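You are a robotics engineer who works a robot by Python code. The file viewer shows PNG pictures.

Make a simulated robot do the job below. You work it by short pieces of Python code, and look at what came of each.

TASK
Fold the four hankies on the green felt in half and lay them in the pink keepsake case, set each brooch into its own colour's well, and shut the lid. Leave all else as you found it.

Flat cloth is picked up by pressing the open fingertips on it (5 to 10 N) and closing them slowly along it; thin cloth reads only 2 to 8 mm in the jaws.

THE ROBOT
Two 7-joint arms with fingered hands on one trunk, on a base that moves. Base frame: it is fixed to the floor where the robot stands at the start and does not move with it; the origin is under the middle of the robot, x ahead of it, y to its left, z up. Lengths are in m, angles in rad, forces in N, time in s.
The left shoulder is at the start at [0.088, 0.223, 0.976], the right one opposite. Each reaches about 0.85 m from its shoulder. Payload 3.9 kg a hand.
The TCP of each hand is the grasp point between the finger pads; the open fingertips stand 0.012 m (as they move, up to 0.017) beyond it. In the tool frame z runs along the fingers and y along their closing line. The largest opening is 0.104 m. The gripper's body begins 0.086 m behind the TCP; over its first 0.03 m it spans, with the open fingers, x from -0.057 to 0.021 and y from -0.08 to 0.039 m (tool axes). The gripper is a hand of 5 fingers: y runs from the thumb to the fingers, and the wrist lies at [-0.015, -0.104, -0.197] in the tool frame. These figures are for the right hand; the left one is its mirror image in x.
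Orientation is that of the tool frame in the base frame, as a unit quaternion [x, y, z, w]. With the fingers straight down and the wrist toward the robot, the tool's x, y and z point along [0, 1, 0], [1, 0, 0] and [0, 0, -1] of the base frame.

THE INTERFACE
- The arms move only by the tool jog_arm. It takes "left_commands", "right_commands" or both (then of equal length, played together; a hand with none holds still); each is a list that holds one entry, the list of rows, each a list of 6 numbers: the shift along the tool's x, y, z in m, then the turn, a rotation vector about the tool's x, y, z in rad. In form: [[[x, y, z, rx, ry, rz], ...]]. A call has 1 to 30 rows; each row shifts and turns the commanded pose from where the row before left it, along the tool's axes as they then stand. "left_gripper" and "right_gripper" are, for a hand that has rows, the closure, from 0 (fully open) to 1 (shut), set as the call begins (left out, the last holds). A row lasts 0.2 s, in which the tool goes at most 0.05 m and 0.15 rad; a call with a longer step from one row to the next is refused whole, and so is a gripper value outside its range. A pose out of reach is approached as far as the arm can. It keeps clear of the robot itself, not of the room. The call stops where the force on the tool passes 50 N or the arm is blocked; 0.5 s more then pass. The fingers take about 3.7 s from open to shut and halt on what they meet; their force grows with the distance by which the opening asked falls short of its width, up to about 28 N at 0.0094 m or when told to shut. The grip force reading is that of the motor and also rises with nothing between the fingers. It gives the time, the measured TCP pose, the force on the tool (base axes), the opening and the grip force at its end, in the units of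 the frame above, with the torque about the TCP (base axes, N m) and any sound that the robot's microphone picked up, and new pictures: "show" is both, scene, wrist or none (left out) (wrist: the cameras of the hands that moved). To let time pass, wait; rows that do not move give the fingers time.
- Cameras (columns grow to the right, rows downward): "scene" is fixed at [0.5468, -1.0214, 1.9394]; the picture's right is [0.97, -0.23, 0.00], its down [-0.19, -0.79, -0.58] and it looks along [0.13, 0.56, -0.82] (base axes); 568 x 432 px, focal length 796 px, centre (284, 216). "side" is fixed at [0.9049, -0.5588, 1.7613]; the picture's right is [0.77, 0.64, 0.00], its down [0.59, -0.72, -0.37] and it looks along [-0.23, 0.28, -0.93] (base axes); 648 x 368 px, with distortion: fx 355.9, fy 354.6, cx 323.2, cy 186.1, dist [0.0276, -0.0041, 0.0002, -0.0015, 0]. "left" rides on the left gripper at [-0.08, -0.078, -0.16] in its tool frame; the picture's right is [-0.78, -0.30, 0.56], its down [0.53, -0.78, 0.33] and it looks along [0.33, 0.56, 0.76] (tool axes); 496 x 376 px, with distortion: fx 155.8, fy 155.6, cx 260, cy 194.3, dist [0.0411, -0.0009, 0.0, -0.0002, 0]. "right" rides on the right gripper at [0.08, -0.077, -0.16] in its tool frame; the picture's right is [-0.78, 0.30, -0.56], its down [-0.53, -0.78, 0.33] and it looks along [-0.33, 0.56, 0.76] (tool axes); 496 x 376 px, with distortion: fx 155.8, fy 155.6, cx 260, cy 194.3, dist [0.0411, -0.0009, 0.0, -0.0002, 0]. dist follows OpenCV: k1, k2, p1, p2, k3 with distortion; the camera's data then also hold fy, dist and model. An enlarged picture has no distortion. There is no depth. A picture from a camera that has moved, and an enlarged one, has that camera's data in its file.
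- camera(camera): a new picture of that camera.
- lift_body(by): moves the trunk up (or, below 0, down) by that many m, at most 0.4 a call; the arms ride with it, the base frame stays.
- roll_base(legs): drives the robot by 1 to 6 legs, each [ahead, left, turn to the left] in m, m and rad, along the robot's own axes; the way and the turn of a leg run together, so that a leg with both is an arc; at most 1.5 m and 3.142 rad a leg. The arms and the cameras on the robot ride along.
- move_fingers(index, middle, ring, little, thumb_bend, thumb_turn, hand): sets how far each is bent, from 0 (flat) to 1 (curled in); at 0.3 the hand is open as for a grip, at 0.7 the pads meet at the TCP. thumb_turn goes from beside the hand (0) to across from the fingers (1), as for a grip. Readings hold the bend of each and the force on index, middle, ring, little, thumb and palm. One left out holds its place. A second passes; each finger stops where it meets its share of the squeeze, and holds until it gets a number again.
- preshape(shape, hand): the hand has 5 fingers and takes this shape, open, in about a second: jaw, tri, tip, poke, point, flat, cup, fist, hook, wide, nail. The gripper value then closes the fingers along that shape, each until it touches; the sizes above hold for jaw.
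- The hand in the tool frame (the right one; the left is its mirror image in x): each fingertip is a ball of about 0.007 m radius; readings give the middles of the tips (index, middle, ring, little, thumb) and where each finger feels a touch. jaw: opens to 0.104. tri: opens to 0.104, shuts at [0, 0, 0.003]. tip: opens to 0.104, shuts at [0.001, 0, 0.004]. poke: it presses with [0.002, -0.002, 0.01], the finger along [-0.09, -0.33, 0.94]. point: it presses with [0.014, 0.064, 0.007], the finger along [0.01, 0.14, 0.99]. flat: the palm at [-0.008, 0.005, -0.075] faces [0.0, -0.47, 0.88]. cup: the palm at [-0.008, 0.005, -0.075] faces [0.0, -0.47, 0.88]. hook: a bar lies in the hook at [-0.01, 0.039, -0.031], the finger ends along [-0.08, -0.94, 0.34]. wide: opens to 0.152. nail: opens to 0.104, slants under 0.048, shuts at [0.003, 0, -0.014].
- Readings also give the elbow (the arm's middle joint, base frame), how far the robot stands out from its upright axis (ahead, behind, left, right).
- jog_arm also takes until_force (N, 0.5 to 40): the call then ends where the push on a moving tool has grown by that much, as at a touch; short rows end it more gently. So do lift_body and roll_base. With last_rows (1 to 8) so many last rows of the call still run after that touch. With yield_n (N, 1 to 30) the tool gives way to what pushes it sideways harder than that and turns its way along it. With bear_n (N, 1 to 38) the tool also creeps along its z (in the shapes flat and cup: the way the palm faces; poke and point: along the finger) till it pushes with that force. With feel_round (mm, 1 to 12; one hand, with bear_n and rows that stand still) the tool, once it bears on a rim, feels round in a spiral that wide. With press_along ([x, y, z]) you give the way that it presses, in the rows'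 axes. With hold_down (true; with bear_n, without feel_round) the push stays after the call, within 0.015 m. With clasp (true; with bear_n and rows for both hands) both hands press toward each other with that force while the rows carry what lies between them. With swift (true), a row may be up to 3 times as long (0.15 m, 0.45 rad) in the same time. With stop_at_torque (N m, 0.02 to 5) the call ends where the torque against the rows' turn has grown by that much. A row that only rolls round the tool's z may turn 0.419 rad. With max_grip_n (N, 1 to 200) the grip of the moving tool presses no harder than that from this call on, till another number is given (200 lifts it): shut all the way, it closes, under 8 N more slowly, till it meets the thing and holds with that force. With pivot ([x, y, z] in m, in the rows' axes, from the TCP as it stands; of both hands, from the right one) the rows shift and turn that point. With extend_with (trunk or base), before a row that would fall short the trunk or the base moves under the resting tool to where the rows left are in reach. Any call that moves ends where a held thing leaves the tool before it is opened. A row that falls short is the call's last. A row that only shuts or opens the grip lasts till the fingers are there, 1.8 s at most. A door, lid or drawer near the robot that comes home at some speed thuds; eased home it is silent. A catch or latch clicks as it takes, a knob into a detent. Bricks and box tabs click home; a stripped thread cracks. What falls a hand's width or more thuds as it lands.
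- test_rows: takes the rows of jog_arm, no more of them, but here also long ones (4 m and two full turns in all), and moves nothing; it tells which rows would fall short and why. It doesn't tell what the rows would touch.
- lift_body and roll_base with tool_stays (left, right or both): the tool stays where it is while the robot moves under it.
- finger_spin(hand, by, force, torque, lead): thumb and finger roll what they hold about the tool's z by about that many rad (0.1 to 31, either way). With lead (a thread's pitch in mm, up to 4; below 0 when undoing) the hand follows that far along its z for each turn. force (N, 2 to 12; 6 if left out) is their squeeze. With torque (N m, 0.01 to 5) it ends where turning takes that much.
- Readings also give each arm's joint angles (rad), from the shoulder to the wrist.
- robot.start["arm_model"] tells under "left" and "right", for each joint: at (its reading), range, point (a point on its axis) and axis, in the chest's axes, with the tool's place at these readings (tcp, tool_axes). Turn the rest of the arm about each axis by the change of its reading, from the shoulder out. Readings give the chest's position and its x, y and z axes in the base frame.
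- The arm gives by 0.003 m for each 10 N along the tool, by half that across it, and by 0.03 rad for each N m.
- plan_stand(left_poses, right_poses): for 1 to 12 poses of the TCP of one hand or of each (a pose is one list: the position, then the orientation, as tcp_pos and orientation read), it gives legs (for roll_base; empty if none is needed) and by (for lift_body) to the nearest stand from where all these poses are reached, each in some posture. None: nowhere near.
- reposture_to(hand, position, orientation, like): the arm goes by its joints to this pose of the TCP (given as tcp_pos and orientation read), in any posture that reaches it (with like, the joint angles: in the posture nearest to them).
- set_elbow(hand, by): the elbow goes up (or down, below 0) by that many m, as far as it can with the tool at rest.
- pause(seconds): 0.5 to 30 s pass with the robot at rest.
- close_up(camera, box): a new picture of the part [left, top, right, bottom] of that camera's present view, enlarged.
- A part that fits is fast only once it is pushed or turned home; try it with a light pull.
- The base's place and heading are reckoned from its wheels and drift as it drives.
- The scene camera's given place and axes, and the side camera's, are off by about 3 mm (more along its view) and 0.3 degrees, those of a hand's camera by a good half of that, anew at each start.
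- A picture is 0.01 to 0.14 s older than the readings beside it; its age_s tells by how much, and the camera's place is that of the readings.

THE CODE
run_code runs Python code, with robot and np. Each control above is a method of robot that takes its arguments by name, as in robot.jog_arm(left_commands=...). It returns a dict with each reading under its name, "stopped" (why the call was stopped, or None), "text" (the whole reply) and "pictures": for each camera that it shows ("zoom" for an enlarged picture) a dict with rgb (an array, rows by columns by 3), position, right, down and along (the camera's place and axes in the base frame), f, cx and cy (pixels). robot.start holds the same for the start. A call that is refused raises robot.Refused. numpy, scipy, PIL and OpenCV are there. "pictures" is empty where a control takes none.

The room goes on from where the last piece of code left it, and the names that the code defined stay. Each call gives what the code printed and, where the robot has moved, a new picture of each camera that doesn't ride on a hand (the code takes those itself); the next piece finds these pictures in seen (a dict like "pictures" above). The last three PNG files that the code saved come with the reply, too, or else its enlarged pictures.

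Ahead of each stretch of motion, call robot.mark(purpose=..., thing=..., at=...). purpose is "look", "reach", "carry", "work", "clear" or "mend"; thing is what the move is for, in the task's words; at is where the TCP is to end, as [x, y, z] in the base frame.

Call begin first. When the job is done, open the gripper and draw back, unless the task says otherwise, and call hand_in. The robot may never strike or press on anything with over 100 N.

Request:
begin()

```text
The code runs in /workdir/runs/start0.
clock: 0.0
left_tcp_pos: [0.5052, -0.0858, 1.088]
left_orientation: [0.707, 0.707, 0.0, 0.0]
left_ft_force: [0.0, 0.0, 0.0]
left_wrist_torque: [0.0, 0.0, 0.0]
left_finger_gap: 0.1037
left_grip_force: 0.0
left_shape: jaw
left_bend: [0.3, 0.3, 0.3, 0.3, 0.3, 0.97]
left_finger forces: [0.0, 0.1, 0.0, 0.1, 0.0, 0.0]
left_fingertips: [[-0.0054, 0.0585, 0.0034], [0.0112, 0.0593, 0.0044], [0.0278, 0.0597, -0.0006], [0.0431, 0.0567, -0.0186], [-0.001, -0.0588, 0.0016]]
left_joint angles: [2.546, 0.026, -1.447, 1.292, 1.588, -1.703, 1.271]
left_elbow: [0.337, 0.212, 1.189]
right_tcp_pos: [0.303, -0.3915, 0.8981]
right_orientation: [0.706, 0.708, 0.0, 0.0]
right_ft_force: [0.0, 0.0, 0.0]
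right_wrist_torque: [0.0, 0.0, 0.0]
right_finger_gap: 0.1037
right_grip_force: 0.0
right_shape: jaw
right_bend: [0.3, 0.3, 0.3, 0.3, 0.3, 0.97]
right_finger forces: [0.0, 0.1, 0.1, 0.0, 0.0, 0.0]
right_fingertips: [[0.0069, 0.0578, 0.0024], [-0.0109, 0.0591, 0.0045], [-0.0277, 0.0593, -0.0004], [-0.0432, 0.0572, -0.0186], [-0.0001, -0.0593, 0.002]]
right_joint angles: [-0.073, 1.141, 1.292, 2.478, 1.625, -1.906, 0.518]
right_elbow: [0.052, -0.529, 0.862]
trunk travel left (down, up): [-0.112, 0.28]
robot x, y, heading: [0.0046, 0.0002, 0.002]
stands out: [0.58, 0.44, 0.28, 0.6]
chest position: [0.0507, -0.0022, 0.9861]
chest axes: [[0.9615, 0.0006, -0.2748], [0.0, 1.0, 0.0022], [0.2748, -0.0022, 0.9615]]
at 0 s; pictures: scene, side
```

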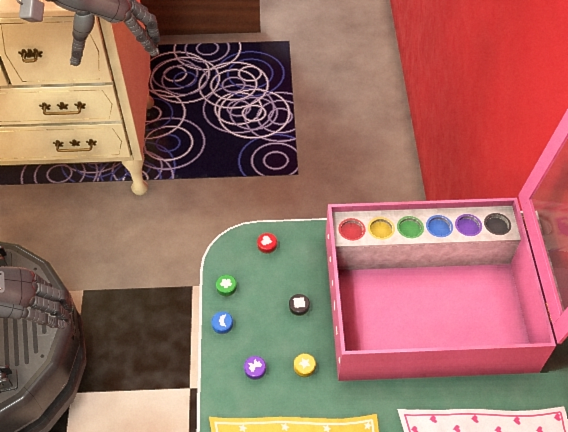

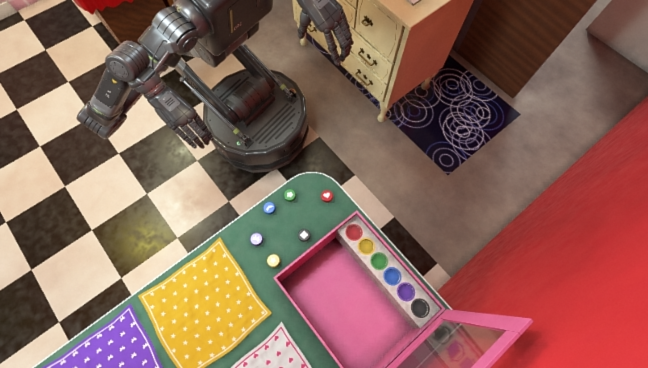

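```python
import numpy as np, cv2, json
from PIL import Image
print(robot.start.keys())
for k,v in robot.start['pictures'].items():
    print(k,{kk:(vv if kk!='rgb' else vv.shape) for kk,vv in v.items()})
print(robot.start['arm_model'])
def up(img,s):
    return Image.fromarray(img).resize((img.shape[1]*s,img.shape[0]*s),Image.LANCZOS)
up(robot.start['pictures']['scene']['rgb'],2).save('a.png')
up(robot.start['pictures']['side']['rgb'],2).save('b.png')
r=robot.camera(camera='right'); l=robot.camera(camera='left')
print(r['text'])
up(np.hstack([l['pictures']['left']['rgb'],r['pictures']['right']['rgb']]),2).save('c.png')
```

```text
dict_keys(['stopped', 'text', 'clock', 'left_tcp_pos', 'left_orientation', 'left_ft_force', 'left_wrist_torque', 'left_finger_gap', 'left_grip_force', 'left_shape', 'left_bend', 'left_finger forces', 'left_fingertips', 'left_joint angles', 'left_elbow', 'right_tcp_pos', 'right_orientation', 'right_ft_force', 'right_wrist_torque', 'right_finger_gap', 'right_grip_force', 'right_shape', 'right_bend', 'right_finger forces', 'right_fingertips', 'right_joint angles', 'right_elbow', 'trunk travel left (down, up)', 'robot x, y, heading', 'stands out', 'chest position', 'chest axes', 'pictures', 'arm_model'])
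scene {'position': array([ 0.5468, -1.0214,  1.9394]), 'right': array([ 0.9736, -0.2284,  0.    ]), 'down': array([-0.1863, -0.7939, -0.5789]), 'along': array([ 0.1322,  0.5635, -0.8154]), 'f': 796.0, 'cx': 284.0, 'cy': 216.0, 'age_s': 0.029, 'rgb': (432, 568, 3)}
right {'position': array([ 0.226 , -0.3123,  1.0594]), 'right': array([ 0.2991, -0.775 ,  0.5566]), 'down': array([-0.7768, -0.5366, -0.3298]), 'along': array([ 0.5542, -0.3337, -0.7625]), 'f': 155.8, 'cx': 260.0, 'cy': 194.3, 'fy': 155.6, 'dist': array([ 0.0411, -0.0009,  0.    , -0.0002,  0.    ]), 'model': 'radial', 'age_s': 0.03, 'rgb': (376, 496, 3)}
left {'position': array([ 0.4277, -0.1673,  1.2481]), 'right': array([-0.2967, -0.7766, -0.5558]), 'down': array([-0.7783,  0.5339, -0.3305]), 'along': array([ 0.5533,  0.3345, -0.7628]), 'f': 155.8, 'cx': 260.0, 'cy': 194.3, 'fy': 155.6, 'dist': array([ 0.0411, -0.0009,  0.    , -0.0002,  0.    ]), 'model': 'radial', 'age_s': 0.015, 'rgb': (376, 496, 3)}
side {'position': array([ 0.9049, -0.5588,  1.7613]), 'right': array([0.769 , 0.6392, 0.    ]), 'down': array([ 0.5948, -0.7155, -0.3664]), 'along': array([-0.2342,  0.2818, -0.9305]), 'f': 355.9, 'cx': 323.2, 'cy': 186.1, 'fy': 354.6, 'dist': array([ 0.0276, -0.0041,  0.0002, -0.0015,  0.    ]), 'model': 'radial', 'age_s': 0.037, 'rgb': (368, 648, 3)}
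{'left': {'at': [2.54713, 0.02705, -1.44775, 1.29119, 1.5879, -1.70362, 1.27008], 'range': [[-1.15192, 2.96706], [-0.40143, 2.56563], [-2.56563, 2.56563], [0.03491, 2.51327], [-2.86234, 2.86234], [-2.00713, 2.00713], [-3.00197, 3.00197]], 'point': [[0.0386, 0.1557, 0.0], [0.0387, 0.2252, -0.0001], [0.0936, 0.228, 0.0813], [0.22, 0.2147, 0.2732], [0.238, 0.1293, 0.3194], [0.2525, -0.0652, 0.3849], [0.2964, -0.0653, 0.3517]], 'axis': [[-0.0006, -1.0, 0.0022], [-0.8292, 0.0017, 0.559], [-0.5588, -0.0284, -0.8288], [0.8247, -0.1244, -0.5518], [-0.0702, 0.9454, -0.3181], [-0.5753, -0.2989, -0.7614], [-0.7984, 0.0031, 0.6021]], 'slides': [False, False, False, False, False, False, False], 'tcp': [0.4072, -0.0809, 0.224], 'tool_axes': [[0.0008, 1.0, -0.0041], [0.9614, 0.0003, 0.2753], [0.2753, -0.0042, -0.9614]]}, 'right': {'at': [-0.07261, 1.14127, 1.29085, 2.47907, 1.62508, -1.90573, 0.51854], 'range': [[-1.15192, 2.96706], [-0.40143, 2.56563], [-2.56563, 2.56563], [0.03491, 2.51327], [-2.86234, 2.86234], [-2.00713, 2.00713], [-3.00197, 3.00197]], 'point': [[0.0384, -0.1513, 0.0007], [0.0384, -0.2209, 0.0008], [0.0354, -0.3103, -0.0398], [0.0353, -0.527, -0.1175], [0.0626, -0.4987, -0.0269], [0.1102, -0.4016, 0.148], [0.1541, -0.4018, 0.1149]], 'axis': [[-0.0006, -1.0, 0.0022], [-0.9975, 0.0008, 0.0712], [-0.0302, -0.9101, -0.4134], [-0.9408, -0.1138, 0.3193], [0.2315, 0.4724, 0.8505], [0.2983, -0.8665, 0.4001], [0.7985, -0.0031, -0.602]], 'slides': [False, False, False, False, False, False, False], 'tcp': [0.2649, -0.3874, -0.0129], 'tool_axes': [[0.0001, 1.0, -0.005], [0.9613, 0.0013, 0.2754], [0.2754, -0.0049, -0.9613]]}}
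taken
at 0 s; pictures: a.png, b.png, c.png
```

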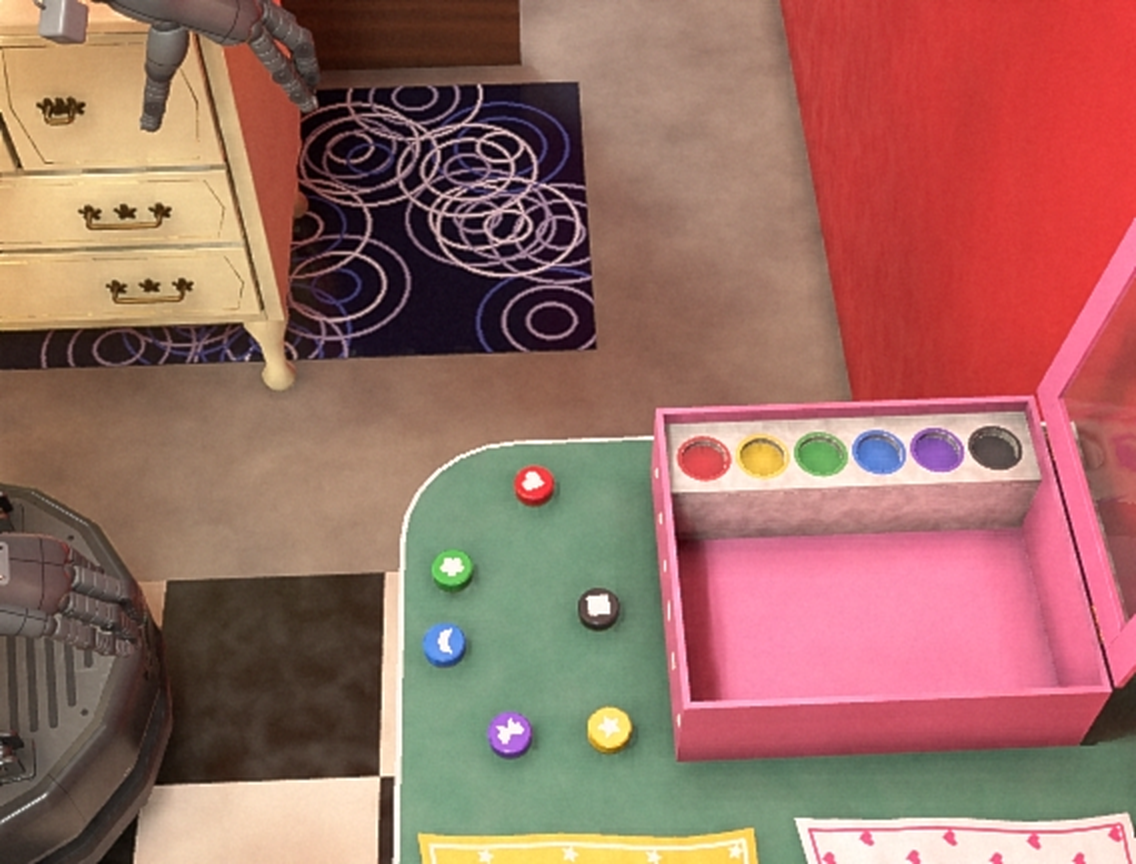

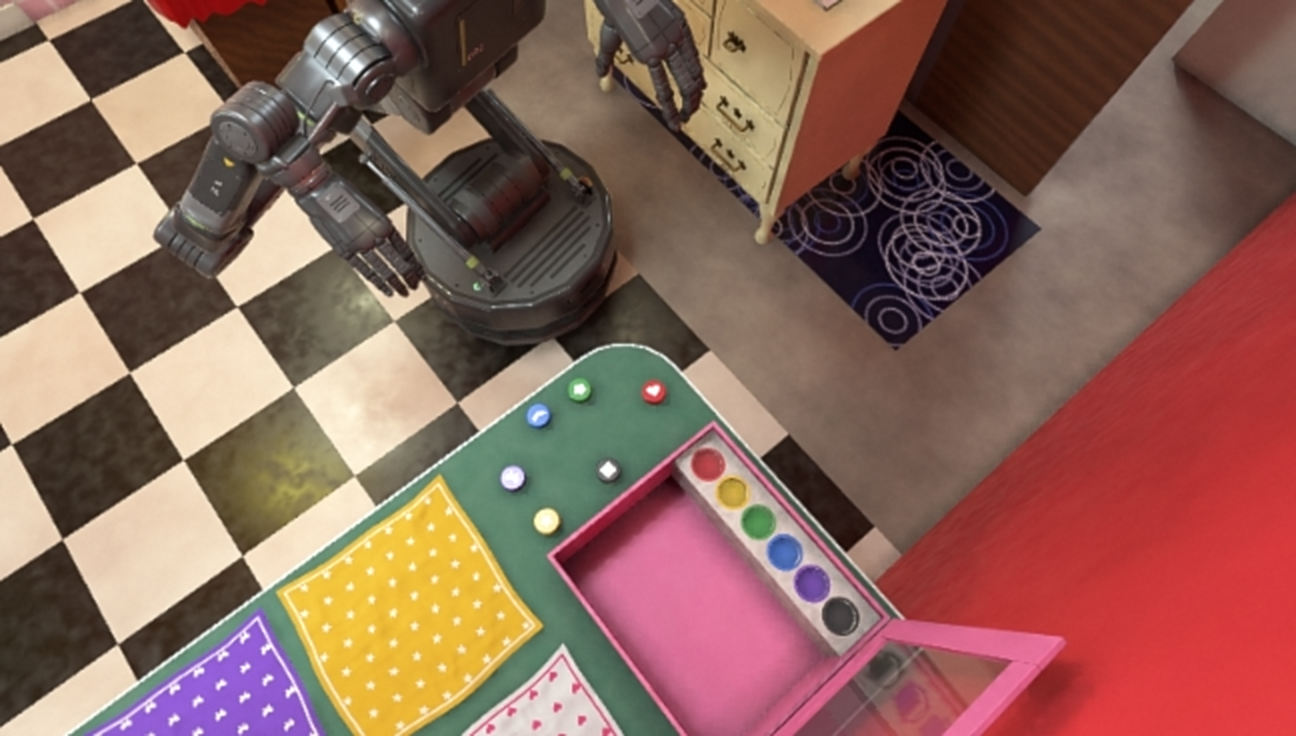

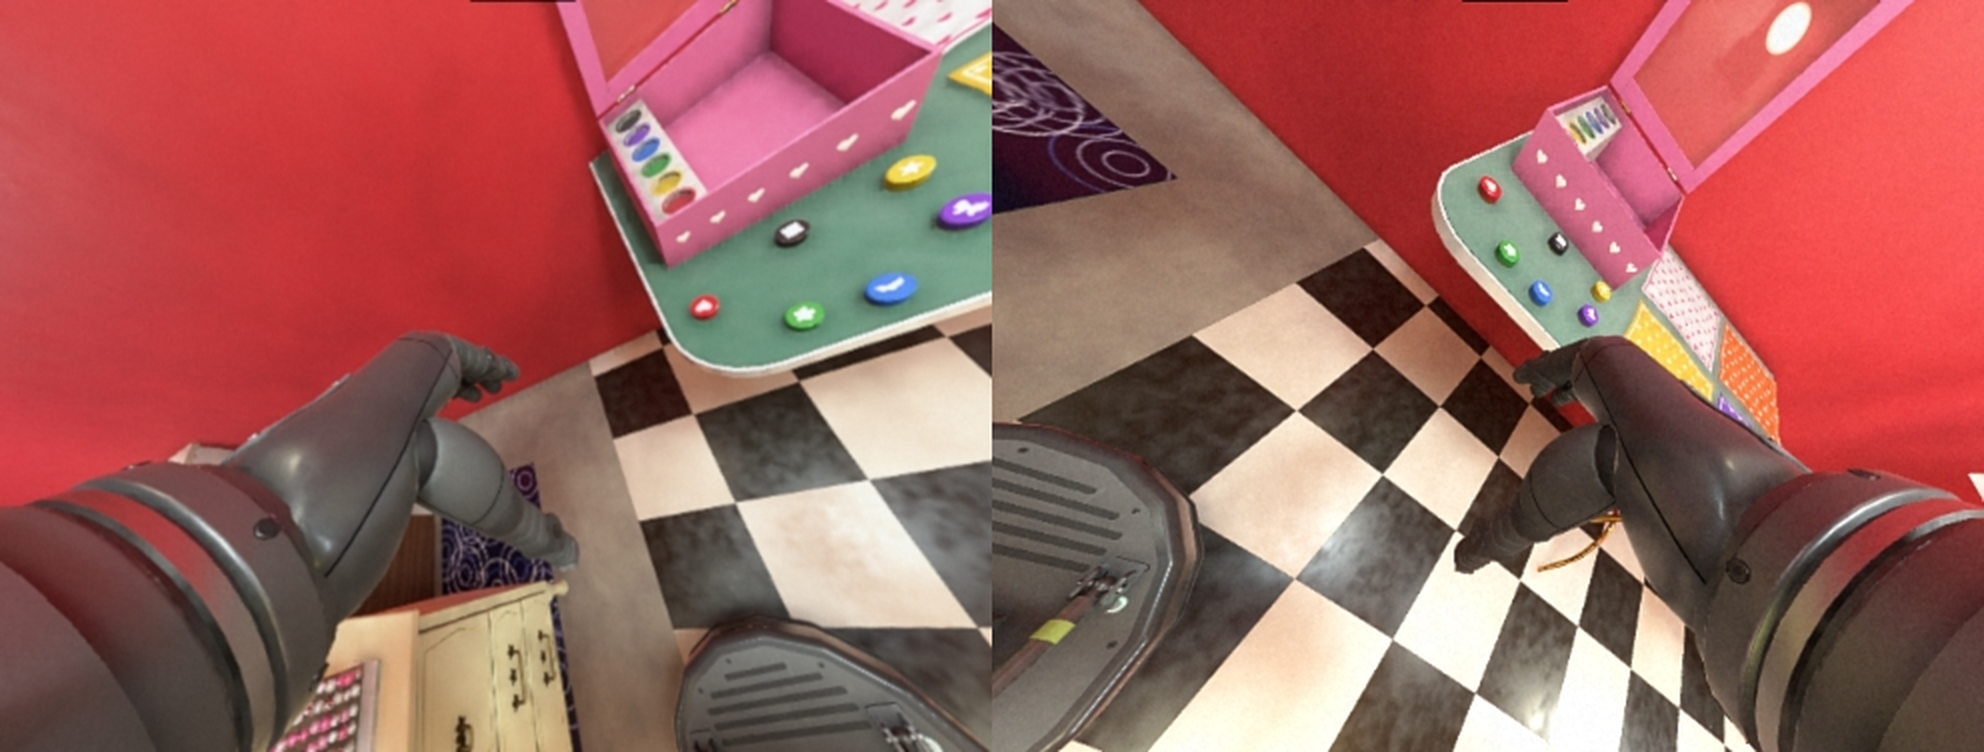

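```python
def zoom(cam,box,name=None):
    r=robot.close_up(camera=cam,box=list(box))
    p=r['pictures']['zoom']
    if name: Image.fromarray(p['rgb']).save(name)
    return p
z1=zoom('scene',[190,190,568,432],'a.png')
z2=zoom('side',[30,160,540,368],'b.png')
z3=zoom('right',[200,0,440,240],'c.png')
for z in (z1,z2,z3): print({kk:(vv if kk!='rgb' else vv.shape) for kk,vv in z.items()})
```

```text
{'position': array([ 0.5468, -1.0214,  1.9394]), 'right': array([ 0.9736, -0.2284,  0.    ]), 'down': array([-0.1863, -0.7939, -0.5789]), 'along': array([ 0.1322,  0.5635, -0.8154]), 'f': 1196.1, 'cx': 141.2, 'cy': 107.4, 'age_s': 0.029, 'rgb': (432, 568, 3)}
{'position': array([ 0.9049, -0.5588,  1.7613]), 'right': array([0.769 , 0.6392, 0.    ]), 'down': array([ 0.5948, -0.7155, -0.3664]), 'along': array([-0.2342,  0.2818, -0.9305]), 'f': 458.7, 'cx': 370.4, 'cy': 131.8, 'age_s': 0.037, 'rgb': (372, 648, 3)}
{'position': array([ 0.226 , -0.3123,  1.0594]), 'right': array([ 0.2991, -0.775 ,  0.5566]), 'down': array([-0.7768, -0.5366, -0.3298]), 'along': array([ 0.5542, -0.3337, -0.7625]), 'f': 255.4, 'cx': 156.2, 'cy': 300.8, 'age_s': 0.03, 'rgb': (375, 496, 3)}
at 0 s; pictures: a.png, b.png, c.png
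```

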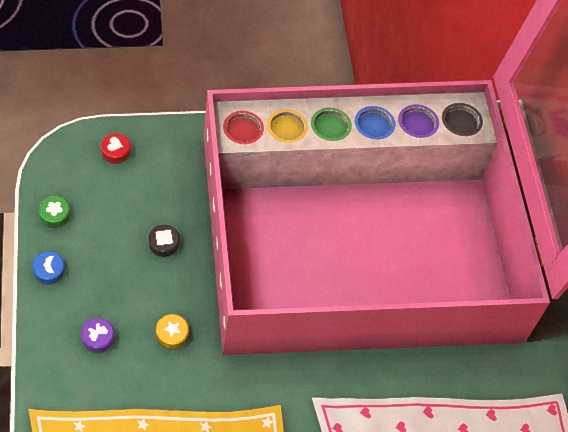

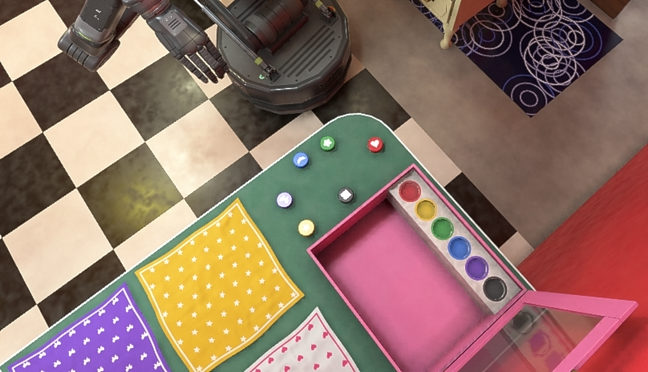

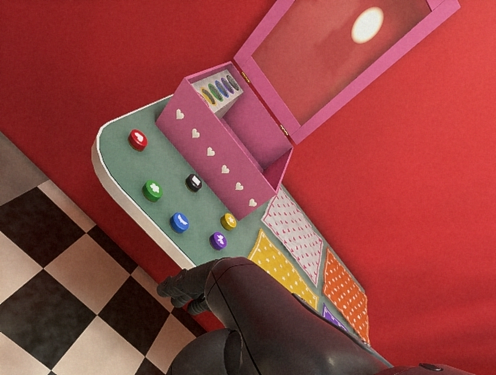

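```python
def ray(p,u,v):
    fx=p['f']; fy=p.get('fy',fx)
    if 'dist' in p and p['dist'] is not None:
        K=np.array([[fx,0,p['cx']],[0,fy,p['cy']],[0,0,1.]])
        xy=cv2.undistortPointsIter(np.array([[[u,v]]],float),K,np.array(p['dist'],float),None,None,(3,50,1e-9))[0,0]
    else:
        xy=np.array([(u-p['cx'])/fx,(v-p['cy'])/fy])
    d=np.array(p['right'])*xy[0]+np.array(p['down'])*xy[1]+np.array(p['along'])
    return np.array(p['position'],float),d/np.linalg.norm(d)
def proj(p,X):
    X=np.atleast_2d(X)-np.array(p['position'])
    c=np.stack([X@p['right'],X@p['down'],X@p['along']],1)
    x=c[:,0]/c[:,2]; y=c[:,1]/c[:,2]
    if 'dist' in p and p['dist'] is not None:
        k1,k2,p1,p2,k3=p['dist']; r2=x*x+y*y
        s=1+k1*r2+k2*r2**2+k3*r2**3
        x,y=x*s+2*p1*x*y+p2*(r2+2*x*x), y*s+p1*(r2+2*y*y)+2*p2*x*y
    return np.stack([p['f']*x+p['cx'],p.get('fy',p['f'])*y+p['cy']],1), c[:,2]
def onz(p,u,v,z):
    o,d=ray(p,u,v); return o+d*(z-o[2])/d[2]
def tri(obs):
    A=np.zeros((3,3)); b=np.zeros(3); R=[]
    for p,u,v in obs:
        o,d=ray(p,u,v); M=np.eye(3)-np.outer(d,d); A+=M; b+=M@o; R.append((o,d))
    X=np.linalg.solve(A,b)
    return X,[round(float(np.linalg.norm(np.cross(X-o,d)))*1000,1) for o,d in R]
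np.set_printoptions(precision=4,suppress=True,linewidth=160)
S=robot.start['pictures']
sc,sd,lf,rt=S['scene'],S['side'],S['left'],S['right']
pts={'red':[(sc,267,241.5),(sd,327,195.5),(lf,352.5,152.5),(rt,249,93.5)],
'green':[(sc,226,283.5),(sd,290,195),(lf,402,157),(rt,258,125.5)],
'blue':[(sc,222,320.5),(sd,269.5,208),(lf,445.5,143.5),(rt,274.5,145)],
'black':[(sc,299,302.5),(sd,304,235),(lf,396,115.5),(rt,283.5,120.5)],
'purple':[(sc,255,366),(sd,256.5,239),(lf,484.5,104),(rt,299,157)],
'yellow':[(sc,304.5,363),(sd,273.5,260.5),(lf,455,84),(rt,305.5,145)],
'wred':[(sc,352,229),(sd,354,232),(lf,339.5,100.5)],
'wblack':[(sc,497.5,224),(sd,420.5,307.5),(lf,314,61)],
'c_nl_top':[(sc,327.5,204.5),(sd,357,211.5),(lf,328.5,112.5),(rt,278.5,54)],
'c_nr_top':[(sc,340,352),(sd,274.5,278.5)],
'c_nr_bot':[(sc,338.5,380),(lf,453.5,70.5)],
'y_nl':[(sc,209.5,417),(sd,220.5,238.5)],
'y_fl':[(sc,377,414.5),(sd,271.5,313)],
'w_nl':[(sc,397.5,409.5),(sd,282,322.5)],
}
for k,o in pts.items():
    print(k,*tri(o), tri(o[:2])[0])
```

```text
red [ 0.6898 -0.2826  0.7975] [4.1, 0.5, 2.3, 4.4] [ 0.6906 -0.2842  0.8059]
green [ 0.6064 -0.3482  0.797 ] [3.8, 1.0, 2.3, 3.9] [ 0.6075 -0.3497  0.8049]
blue [ 0.5873 -0.4142  0.7973] [3.5, 1.7, 1.2, 2.6] [ 0.5887 -0.4155  0.8044]
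black [ 0.7148 -0.4108  0.797 ] [4.2, 1.7, 1.2, 3.4] [ 0.7156 -0.4133  0.808 ]
purple [ 0.6219 -0.5031  0.7973] [3.2, 1.0, 1.3, 3.3] [ 0.6231 -0.504   0.8048]
yellow [ 0.6978 -0.5166  0.7979] [3.6, 1.1, 1.8, 4.0] [ 0.6985 -0.5173  0.8064]
wred [ 0.8215 -0.3333  0.8655] [3.0, 1.5, 2.2] [ 0.8218 -0.3361  0.8737]
wblack [ 1.0567 -0.3774  0.8643] [3.2, 1.2, 2.3] [ 1.0545 -0.3805  0.8745]
c_nl_top [ 0.794  -0.289   0.8789] [5.6, 1.9, 1.0, 4.1] [ 0.7942 -0.2902  0.8866]
c_nr_top [ 0.7443 -0.549   0.8847] [3.7, 3.7] [ 0.7443 -0.549   0.8847]
c_nr_bot [ 0.7427 -0.5485  0.7866] [2.1, 2.1] [ 0.7427 -0.5485  0.7866]
y_nl [ 0.5413 -0.5645  0.7923] [2.2, 2.2] [ 0.5413 -0.5645  0.7923]
y_fl [ 0.7839 -0.6183  0.7978] [0.2, 0.2] [ 0.7839 -0.6183  0.7978]
w_nl [ 0.8182 -0.6173  0.7939] [1.2, 1.2] [ 0.8182 -0.6173  0.7939]
at 0 s; pictures: none, as the robot has not moved
```

```python
TH=np.radians(-10.8)
eu=np.array([np.cos(TH),np.sin(TH),0]); ev=np.array([-np.sin(TH),np.cos(TH),0]); ez=np.array([0,0,1.])
def W(u,v,z): return eu*u+ev*v+ez*z
def T(X): X=np.asarray(X); return np.stack([X@eu,X@ev,X@ez],-1)
SZ={'scene':(568,432),'side':(648,368),'left':(496,376),'right':(496,376)}
def tiles(cam,box,k=4):
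    w,h=SZ[cam]; tw,th=w/k,h/k
    l,t,r,b=box; out=[]
    nx=max(1,int(np.ceil((r-l-tw)/(tw*0.85)))+1); ny=max(1,int(np.ceil((b-t-th)/(th*0.85)))+1)
    for x in np.linspace(l,max(l,r-tw),nx):
        for y in np.linspace(t,max(t,b-th),ny):
            out.append(zoom(cam,[int(x),int(y),int(min(w,x+tw)),int(min(h,y+th))]))
    return out
def ortho(ps,ur,vr,z,res=0.0007,grid=0.05):
    # picture: right = +u, up = +v
    us=np.arange(ur[0],ur[1],res); vs=np.arange(vr[1],vr[0],-res)
    U,V=np.meshgrid(us,vs)
    X=U.reshape(-1,1)*eu+V.reshape(-1,1)*ev+ez*z
    img=np.zeros(U.shape+(3,),np.uint8); best=np.zeros(U.shape)
    for p in ps:
        uv,d=proj(p,X); h,w=p['rgb'].shape[:2]
        mx=uv[:,0].reshape(U.shape).astype(np.float32); my=uv[:,1].reshape(U.shape).astype(np.float32)
        m=np.minimum(np.minimum(mx+1,w-mx),np.minimum(my+1,h-my))*(d.reshape(U.shape)>0.01)
        im=cv2.remap(p['rgb'],mx-0.5*0,my-0.5*0,cv2.INTER_CUBIC)
        s=m>best; img[s]=im[s]; best[s]=m[s]
    if grid:
        img=np.ascontiguousarray(img)
        for u in np.arange(np.ceil(ur[0]/grid)*grid,ur[1],grid):
            x=int(round((u-ur[0])/res)); 
            cv2.putText(img,'%.2f'%u,(x-14,12),cv2.FONT_HERSHEY_SIMPLEX,0.38,(0,255,255),1)
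            for v in np.arange(np.ceil(vr[0]/grid)*grid,vr[1],grid):
                y=int(round((vr[1]-v)/res)); cv2.drawMarker(img,(x,y),(0,255,255),cv2.MARKER_CROSS,7,1)
        for v in np.arange(np.ceil(vr[0]/grid)*grid,vr[1],grid):
            y=int(round((vr[1]-v)/res)); cv2.putText(img,'%.2f'%v,(0,y+4),cv2.FONT_HERSHEY_SIMPLEX,0.38,(0,255,255),1)
    return img
def save(img,n): Image.fromarray(img).save(n)
tsc=tiles('scene',[190,100,568,432],4)
tsd=tiles('side',[20,160,560,368],4)
save(ortho(tsc,(0.58,1.3),(-0.55,-0.05),0.79,0.0006),'a.png')
save(ortho(tsd,(0.58,1.3),(-1.0,-0.05),0.79,0.0008),'b.png')
trt=tiles('right',[290,120,420,240],5)
save(ortho(trt,(0.58,1.3),(-1.15,-0.35),0.79,0.0008),'c.png')
```

```text
at 0 s; pictures: a.png, b.png, c.png
```

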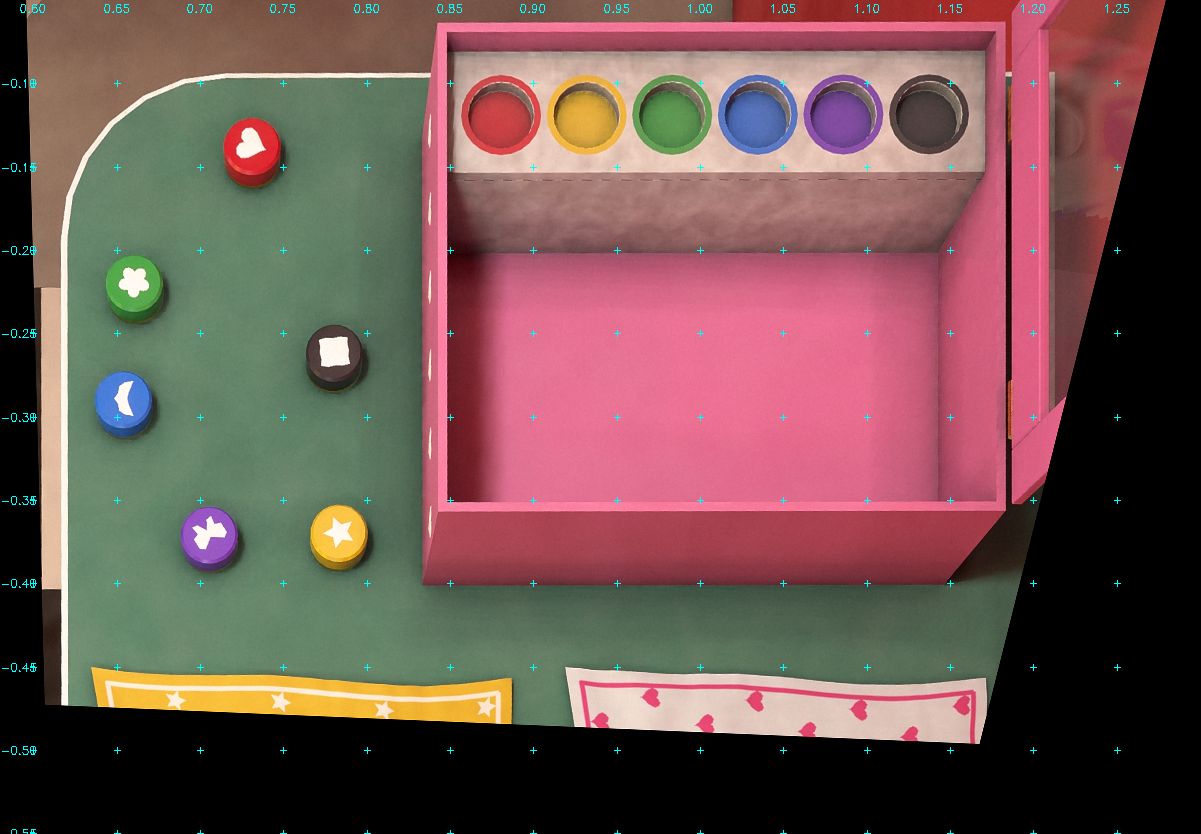

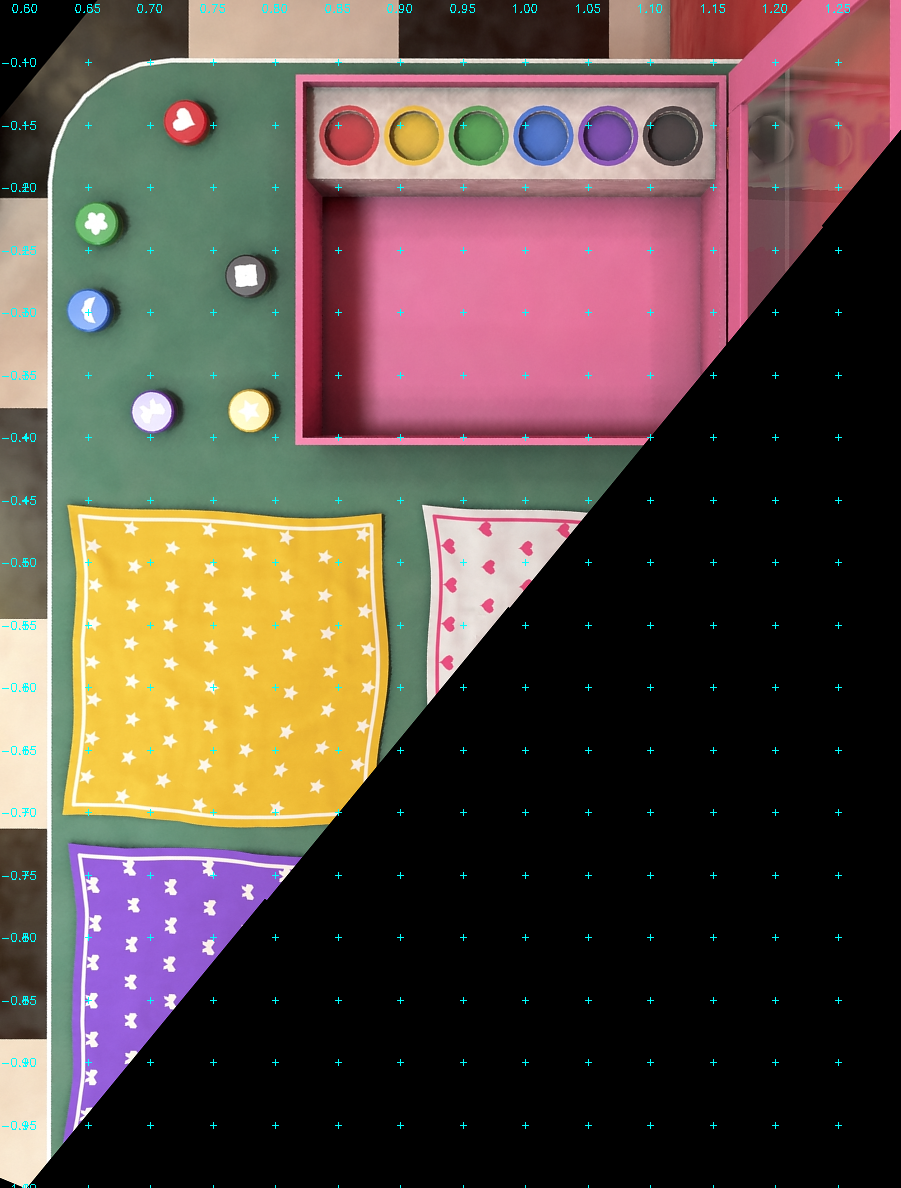

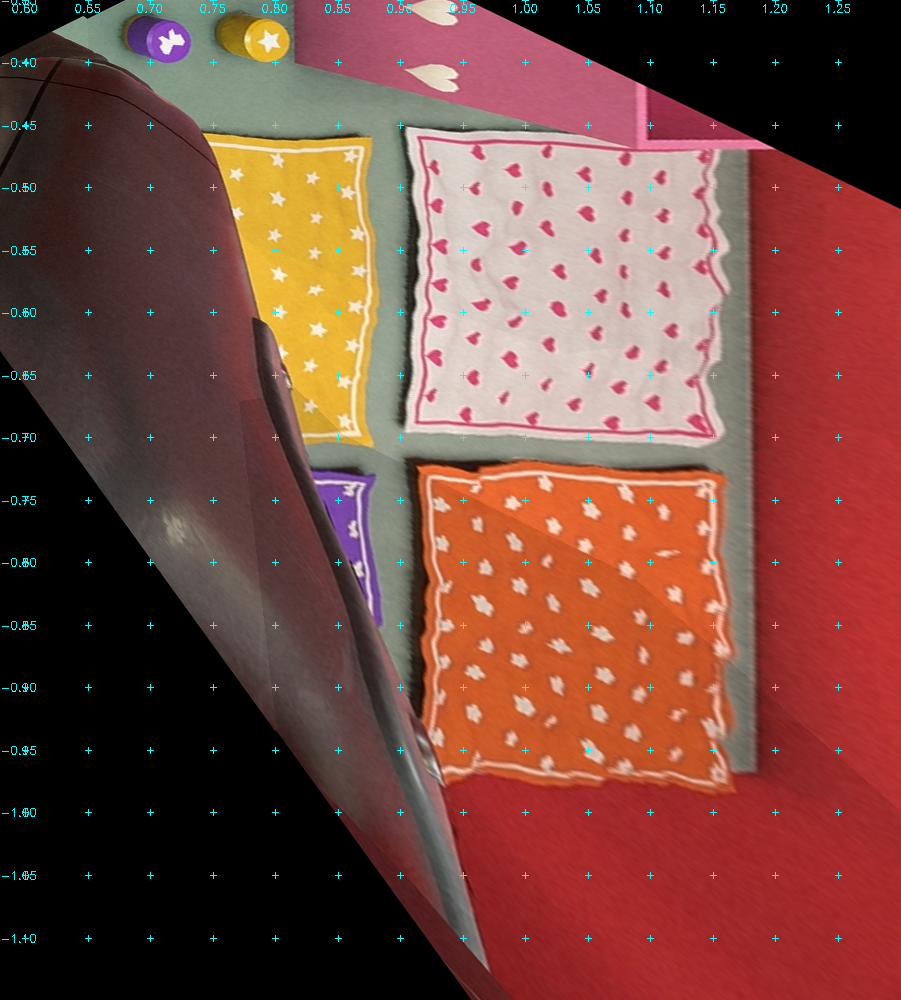

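```python
a=zoom('right',[220,200,380,320]); b=zoom('right',[270,0,496,170]); c=zoom('left',[280,100,496,264]); d=zoom('left',[260,0,420,120])
def mont(ims,n=2):
    h=max(i.shape[0] for i in ims); w=max(i.shape[1] for i in ims)
    rows=(len(ims)+n-1)//n; M=np.zeros((rows*h,n*w,3),np.uint8)
    for k,i in enumerate(ims): M[(k//n)*h:(k//n)*h+i.shape[0],(k%n)*w:(k%n)*w+i.shape[1]]=i
    return M
save(mont([x['rgb'] for x in (a,b,c,d)]),'a.png')
e=zoom('side',[60,0,330,180]); f=zoom('side',[390,270,560,368]); g=zoom('scene',[0,0,200,150]); h=zoom('scene',[0,230,200,432])
save(mont([x['rgb'] for x in (e,f,g,h)]),'b.png')
print(T(np.array([0.0046,0.0002,0])))
for n,p,uv in [('wall',sc,(425,198)),('wall',sc,(390,0)),('wall',sd,(440,290)),('wall',sd,(647,100)),('wallR',rt,(191,119)),('wallR',rt,(60,0)),('wallR',rt,(270,195)),('base',sd,(265,172)),('base',sc,(86,350)),('gold',rt,(275,285)),('gold',rt,(310,262))]:
    print(n,T(onz(p,*uv,0.0)))
```

```text
[0.0045 0.0011 0.    ]
wall [ 1.2169  0.5236 -0.    ]
wall [ 1.2194  1.4377 -0.    ]
wall [1.2221 0.1519 0.    ]
wall [1.233  1.8458 0.    ]
wallR [1.1939 0.2393 0.    ]
wallR [1.1453 1.1238 0.    ]
wallR [ 1.2    -0.6604  0.    ]
base [ 0.1952 -0.1287  0.    ]
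base [ 0.2398  0.0585 -0.    ]
gold [ 0.5959 -1.0628  0.    ]
gold [ 0.952  -1.3374  0.    ]
at 0 s; pictures: a.png, b.png
```

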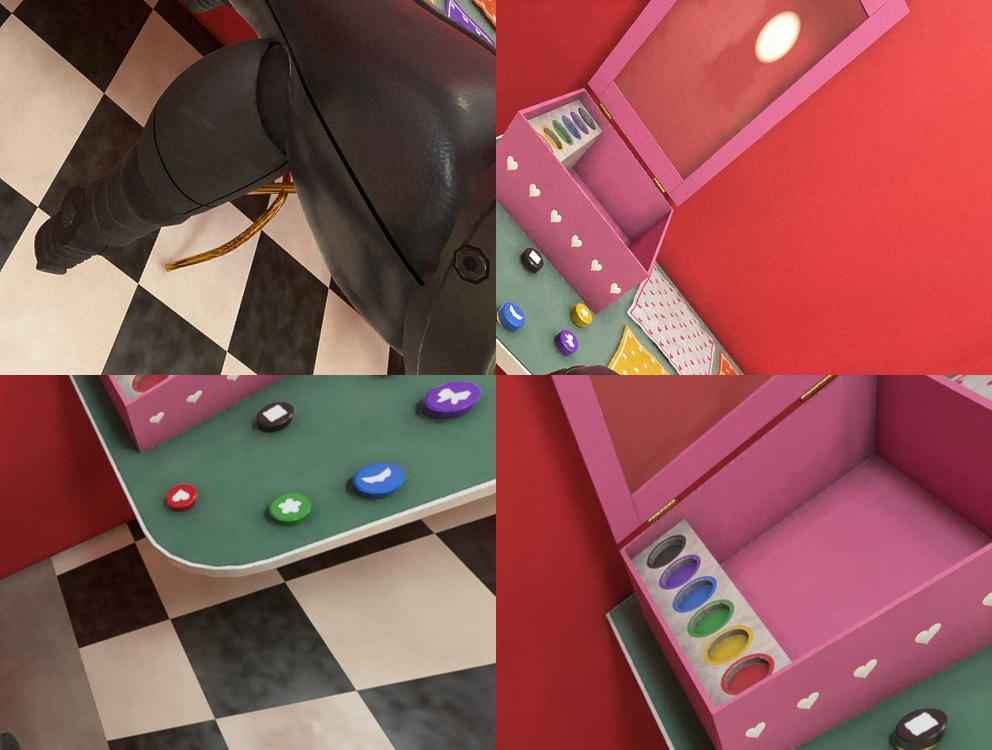

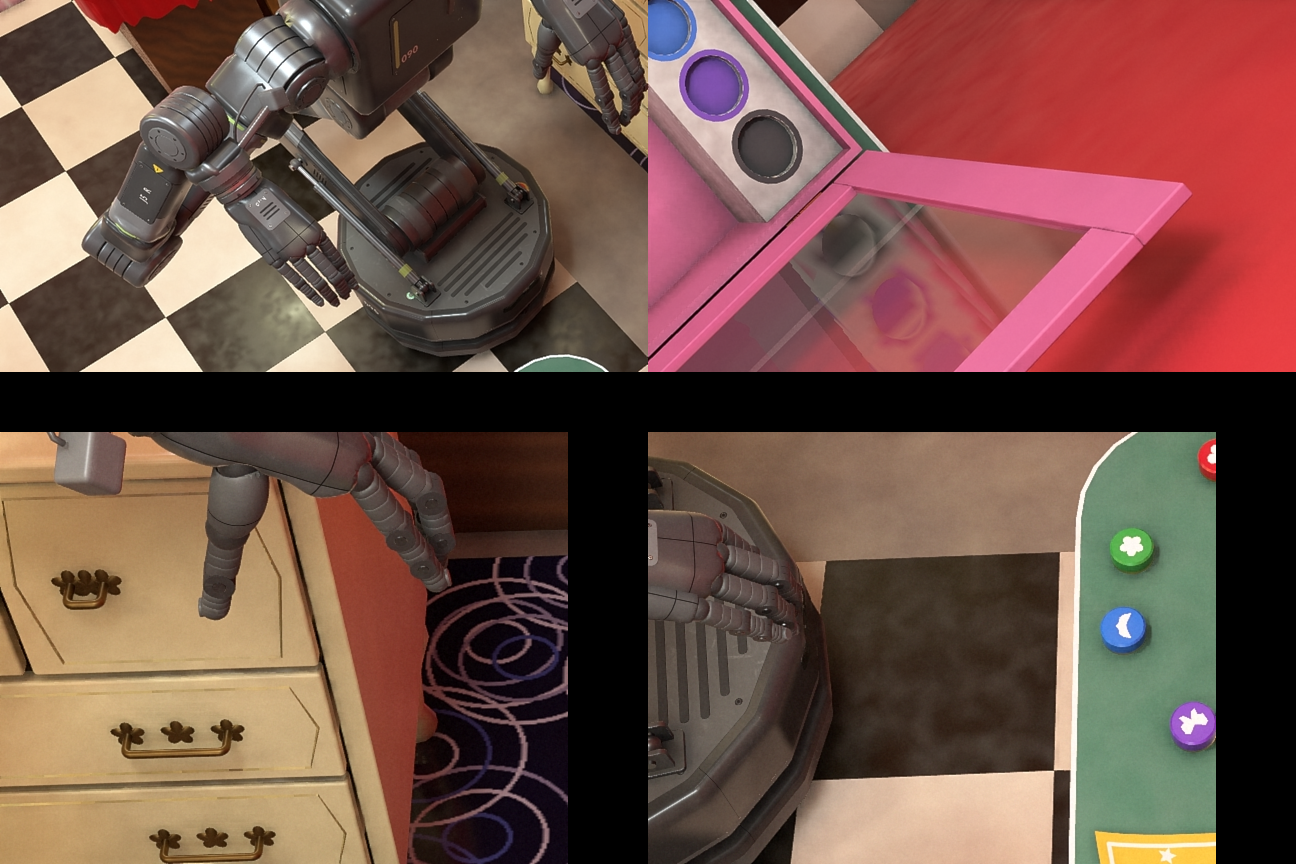

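```python
from scipy.spatial.transform import Rotation as Ro, Slerp
from scipy.optimize import least_squares
AM=robot.start['arm_model']
def fk(hand,q,full=False):
    m=AM[hand]; R=np.eye(3); t=np.zeros(3); P=[]
    for i in range(7):
        p=np.array(m['point'][i]); a=np.array(m['axis'][i]); a=a/np.linalg.norm(a)
        P.append(R@p+t)
        Ri=Ro.from_rotvec(a*(q[i]-m['at'][i])).as_matrix()
        t=R@(p-Ri@p)+t; R=R@Ri
    pos=R@np.array(m['tcp'])+t; ax=R@np.array(m['tool_axes']).T
    return (pos,ax,np.array(P)) if full else (pos,ax)
st=robot.start
Cp=np.array(st['chest position']); CR=np.array(st['chest axes']).T
for h in ('left','right'):
    p,a,P=fk(h,st[h+'_joint angles'],True); print(h,CR@p+Cp,st[h+'_tcp_pos']); print(CR@a); print((CR@P.T).T+Cp)
def Rdown(yaw,pitch=0,roll=0):
    # yaw relative to table frame: direction of tool y from +u ; pitch about tool x ; roll about tool y
    a=TH+yaw; y=np.array([np.cos(a),np.sin(a),0]); z=np.array([0,0,-1.]); x=np.cross(y,z)
    return np.stack([x,y,z],1)@Ro.from_rotvec([pitch,0,0]).as_matrix()@Ro.from_rotvec([0,roll,0]).as_matrix()
def ik(hand,pos,R,Cp,CR,q0,reg=0.003):
    lo,hi=np.array(AM[hand]['range']).T
    pc=CR.T@(pos-Cp); Rc=CR.T@R; q0=np.clip(q0,lo+0.021,hi-0.021)
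    def f(q):
        p,a=fk(hand,q); return np.r_[p-pc,0.2*Ro.from_matrix(a@Rc.T).as_rotvec(),reg*(q-q0)]
    s=least_squares(f,q0,bounds=(lo+0.02,hi-0.02),max_nfev=60)
    e=np.linalg.norm(s.fun[:6]); return s.x,e,np.min(np.minimum(s.x-lo,hi-s.x))
def q4(R): return list(Ro.from_matrix(R).as_quat())
def pose(u,v,z,yaw): return [float(x) for x in list(W(u,v,z))+q4(Rdown(yaw))]
d=np.radians
for name,L,Rr in [
 ('oppo Lnear white+case',[pose(.95,-.58,.8,d(-90)),pose(.89,-.27,.8,d(-90)),pose(.89,-.4,1.02,d(-90))],[pose(1.135,-.58,.8,d(90)),pose(1.075,-.27,.8,d(90)),pose(1.075,-.4,1.02,d(90))]),
 ('oppo Rnear white+case',[pose(1.135,-.58,.8,d(-90)),pose(1.075,-.27,.8,d(-90)),pose(1.075,-.4,1.02,d(-90))],[pose(.95,-.58,.8,d(90)),pose(.89,-.27,.8,d(90)),pose(.89,-.4,1.02,d(90))]),
 ('oppo Rnear yellow+case',[pose(.85,-.58,.8,d(-90)),pose(1.075,-.27,.8,d(-90)),pose(1.075,-.4,1.02,d(-90))],[pose(.665,-.58,.8,d(90)),pose(.89,-.27,.8,d(90)),pose(.89,-.4,1.02,d(90))]),
 ('oppo Rnear orange+case',[pose(1.135,-.85,.8,d(-90)),pose(1.075,-.27,.8,d(-90)),pose(1.075,-.4,1.02,d(-90))],[pose(.95,-.85,.8,d(90)),pose(.89,-.27,.8,d(90)),pose(.89,-.4,1.02,d(90))]),
 ]:
    r=robot.plan_stand(left_poses=L,right_poses=Rr); print(name,r['text'])
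```

```text
left [ 0.5034 -0.0841  1.0888] [0.5052, -0.0858, 1.088]
[[ 0.0012  1.     -0.0004]
 [ 1.     -0.0013 -0.0023]
 [-0.0024 -0.0004 -1.    ]]
[[ 0.0878  0.1535  0.9758]
 [ 0.0879  0.223   0.9759]
 [ 0.1631  0.2256  1.039 ]
 [ 0.3375  0.2117  1.1885]
 [ 0.3674  0.1261  1.2277]
 [ 0.399  -0.0686  1.2861]
 [ 0.4321 -0.0687  1.2421]]
right [ 0.3019 -0.3898  0.9002] [0.303, -0.3915, 0.8981]
[[-0.0004  1.      0.001 ]
 [ 1.      0.0004 -0.0021]
 [-0.0021  0.001  -1.    ]]
[[ 0.0878 -0.1535  0.9759]
 [ 0.0878 -0.2231  0.9758]
 [ 0.0738 -0.3124  0.9374]
 [ 0.0523 -0.5289  0.8622]
 [ 0.1034 -0.5009  0.9419]
 [ 0.1973 -0.4044  1.0974]
 [ 0.2304 -0.4045  1.0535]]
oppo Lnear white+case legs: [[0.45, -0.525, 0.0]]
by: 0.0
oppo Rnear white+case legs: [[0.525, -0.6, 0.0], [0.0, 0.0, -0.524]]
by: 0.2
oppo Rnear yellow+case legs: [[0.525, -0.45, 0.0], [0.0, 0.0, -0.262]]
by: 0.2
oppo Rnear orange+case legs: None
by: None
at 0 s; pictures: scene, side
```

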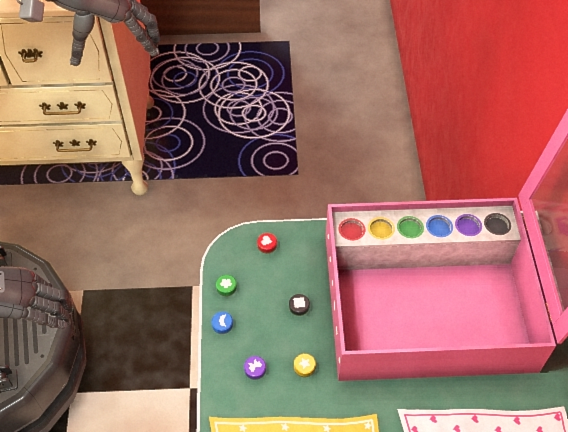

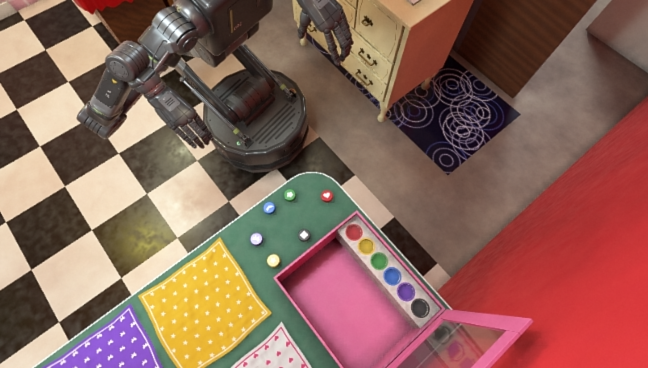

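```python
import time
Cp0=Cp-np.array([0.0046,0.0002,0]); CR0=Ro.from_rotvec([0,0,-0.002]).as_matrix()@CR
def chest(bu,bv,hd,dz=0,Cp_=None,CR_=None):
    Rz=Ro.from_rotvec([0,0,TH+hd]).as_matrix()
    return W(bu,bv,dz)+Rz@(Cp0 if Cp_ is None else Cp_), Rz@(CR0 if CR_ is None else CR_)
qnomR=np.array([0.9,0.9,0.9,1.5,0.5,-0.8,0.0])
rng=np.random.default_rng(0)
def ikbest(hand,pos,R,C,n=8,seeds=()):
    lo,hi=np.array(AM[hand]['range']).T; best=None
    for k in range(n+len(seeds)):
        q0=seeds[k] if k<len(seeds) else lo+(hi-lo)*(0.2+0.6*rng.random(7))
        q,e,m=ik(hand,pos,R,C[0],C[1],q0,0.001)
        el=C[1]@fk(hand,q,True)[2][3]+C[0]
        s=(e>0.002, el[2]<0.9, e if e>0.002 else -m)
        if best is None or s<best[0]: best=(s,q,e,m,el)
    return best[1:]
t0=time.time()
for name,hand,P,yaw in [('R far case','right',(1.075,-.27,.8),90),('L near case','left',(.89,-.27,.8),-90),('L far case','left',(1.075,-.27,.8),-90),('R near case','right',(.89,-.27,.8),90),
   ('R far white','right',(1.135,-.58,.8),90),('L near white','left',(.95,-.58,.8),-90),('L near yel','left',(.665,-.58,.8),-90),('R far yel','right',(.855,-.58,.8),90)]:
    for b in [(0.42,-0.4,0,0.0),(0.42,-0.4,0,0.12)]:
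        q,e,m,el=ikbest(hand,W(*P),Rdown(d(yaw)),chest(b[0],b[1],d(b[2]),b[3]),5)
        print(name,b,q.round(2),round(e,3),round(m,2),T(el).round(2))
print(time.time()-t0)
```

```text
R far case (0.42, -0.4, 0, 0.0) [ 1.93 -0.36 -2.3   0.13 -0.22  1.28  1.93] 0.005 0.04 [ 0.8  -0.5   0.99]
R far case (0.42, -0.4, 0, 0.12) [ 1.62 -0.36 -0.65  0.13  1.17 -1.2  -1.28] 0.01 0.04 [ 0.8  -0.5   1.04]
L near case (0.42, -0.4, 0, 0.0) [ 1.91  0.93 -1.59  1.89 -1.12  1.07  2.44] 0.0 0.56 [0.72 0.07 0.99]
L near case (0.42, -0.4, 0, 0.12) [ 1.22  0.84 -1.06  1.84 -1.53  1.2   2.39] 0.0 0.61 [0.7  0.05 0.97]
L far case (0.42, -0.4, 0, 0.0) [ 1.89  0.45 -1.57  0.88 -0.96  1.34  1.95] 0.0 0.67 [ 0.81 -0.05  0.99]
L far case (0.42, -0.4, 0, 0.12) [ 1.38  0.28 -0.69  0.81 -1.78  1.53  1.87] 0.0 0.47 [ 0.8  -0.1   0.97]
R near case (0.42, -0.4, 0, 0.0) [ 2.31  0.08 -2.1   1.57 -0.68  0.55  2.56] 0.0 0.44 [ 0.8  -0.63  1.11]
R near case (0.42, -0.4, 0, 0.12) [ 1.39  0.15 -1.29  1.53  1.3  -1.12 -0.33] 0.0 0.55 [ 0.8  -0.65  0.96]
R far white (0.42, -0.4, 0, 0.0) [1.86 0.04 1.18 0.13 2.6  1.66 1.47] 0.013 0.09 [ 0.83 -0.65  0.99]
R far white (0.42, -0.4, 0, 0.12) [ 1.64  0.12 -0.45  0.13 -2.04  1.47  1.45] 0.018 0.09 [ 0.83 -0.65  1.05]
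L near white (0.42, -0.4, 0, 0.0) [ 1.72 -0.04 -1.29  1.16  1.59 -1.19 -0.44] 0.0 0.36 [ 0.83 -0.21  0.94]
L near white (0.42, -0.4, 0, 0.12) [ 1.94 -0.12 -2.09  1.1  -0.75  0.61  2.37] 0.0 0.29 [ 0.83 -0.23  1.12]
L near yel (0.42, -0.4, 0, 0.0) [ 1.39 -0.15 -1.23  2.11  1.03 -1.56  0.44] 0.0 0.26 [ 0.79 -0.24  0.84]
L near yel (0.42, -0.4, 0, 0.12) [ 1.41 -0.01 -1.62  2.06  0.86 -1.16  0.51] 0.0 0.39 [ 0.8  -0.2   0.96]
R far yel (0.42, -0.4, 0, 0.0) [-0.31  2.55  0.25  2.01  0.02  0.66  1.46] 0.0 0.02 [ 0.67 -0.8   1.19]
R far yel (0.42, -0.4, 0, 0.12) [ 1.76  1.07 -1.79  1.96 -1.21  0.85  2.22] 0.0 0.56 [ 0.67 -0.9   1.08]
4.831045866012573
at 0 s; pictures: none, as the robot has not moved
```

```python
e=zoom('side',[150,0,320,96]); f=zoom('side',[160,60,330,180])
def drawpts(p,X,col=(0,255,255),labels=None,img=None,s=1):
    img=np.ascontiguousarray(p['rgb'].copy()) if img is None else img
    uv,_=proj(p,X)
    for i,(x,y) in enumerate(uv):
        if abs(x)<5000 and abs(y)<5000:
            cv2.circle(img,(int(round(x*s)),int(round(y*s))),2,col,-1)
            if labels: cv2.putText(img,labels[i],(int(x*s)+3,int(y*s)),cv2.FONT_HERSHEY_SIMPLEX,0.35,col,1)
    return img
g=zoom('side',[130,0,330,180])
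up(g['rgb'],2).save('a.png'); up(e['rgb'],2).save('b.png')
print({k:v for k,v in e.items() if k!='rgb'})
```

```text
{'position': array([ 0.9049, -0.5588,  1.7613]), 'right': array([0.769 , 0.6392, 0.    ]), 'down': array([ 0.5948, -0.7155, -0.3664]), 'along': array([-0.2342,  0.2818, -0.9305]), 'f': 1369.3, 'cx': 659.6, 'cy': 715.3, 'age_s': 0.037}
at 0 s; pictures: a.png, b.png
```

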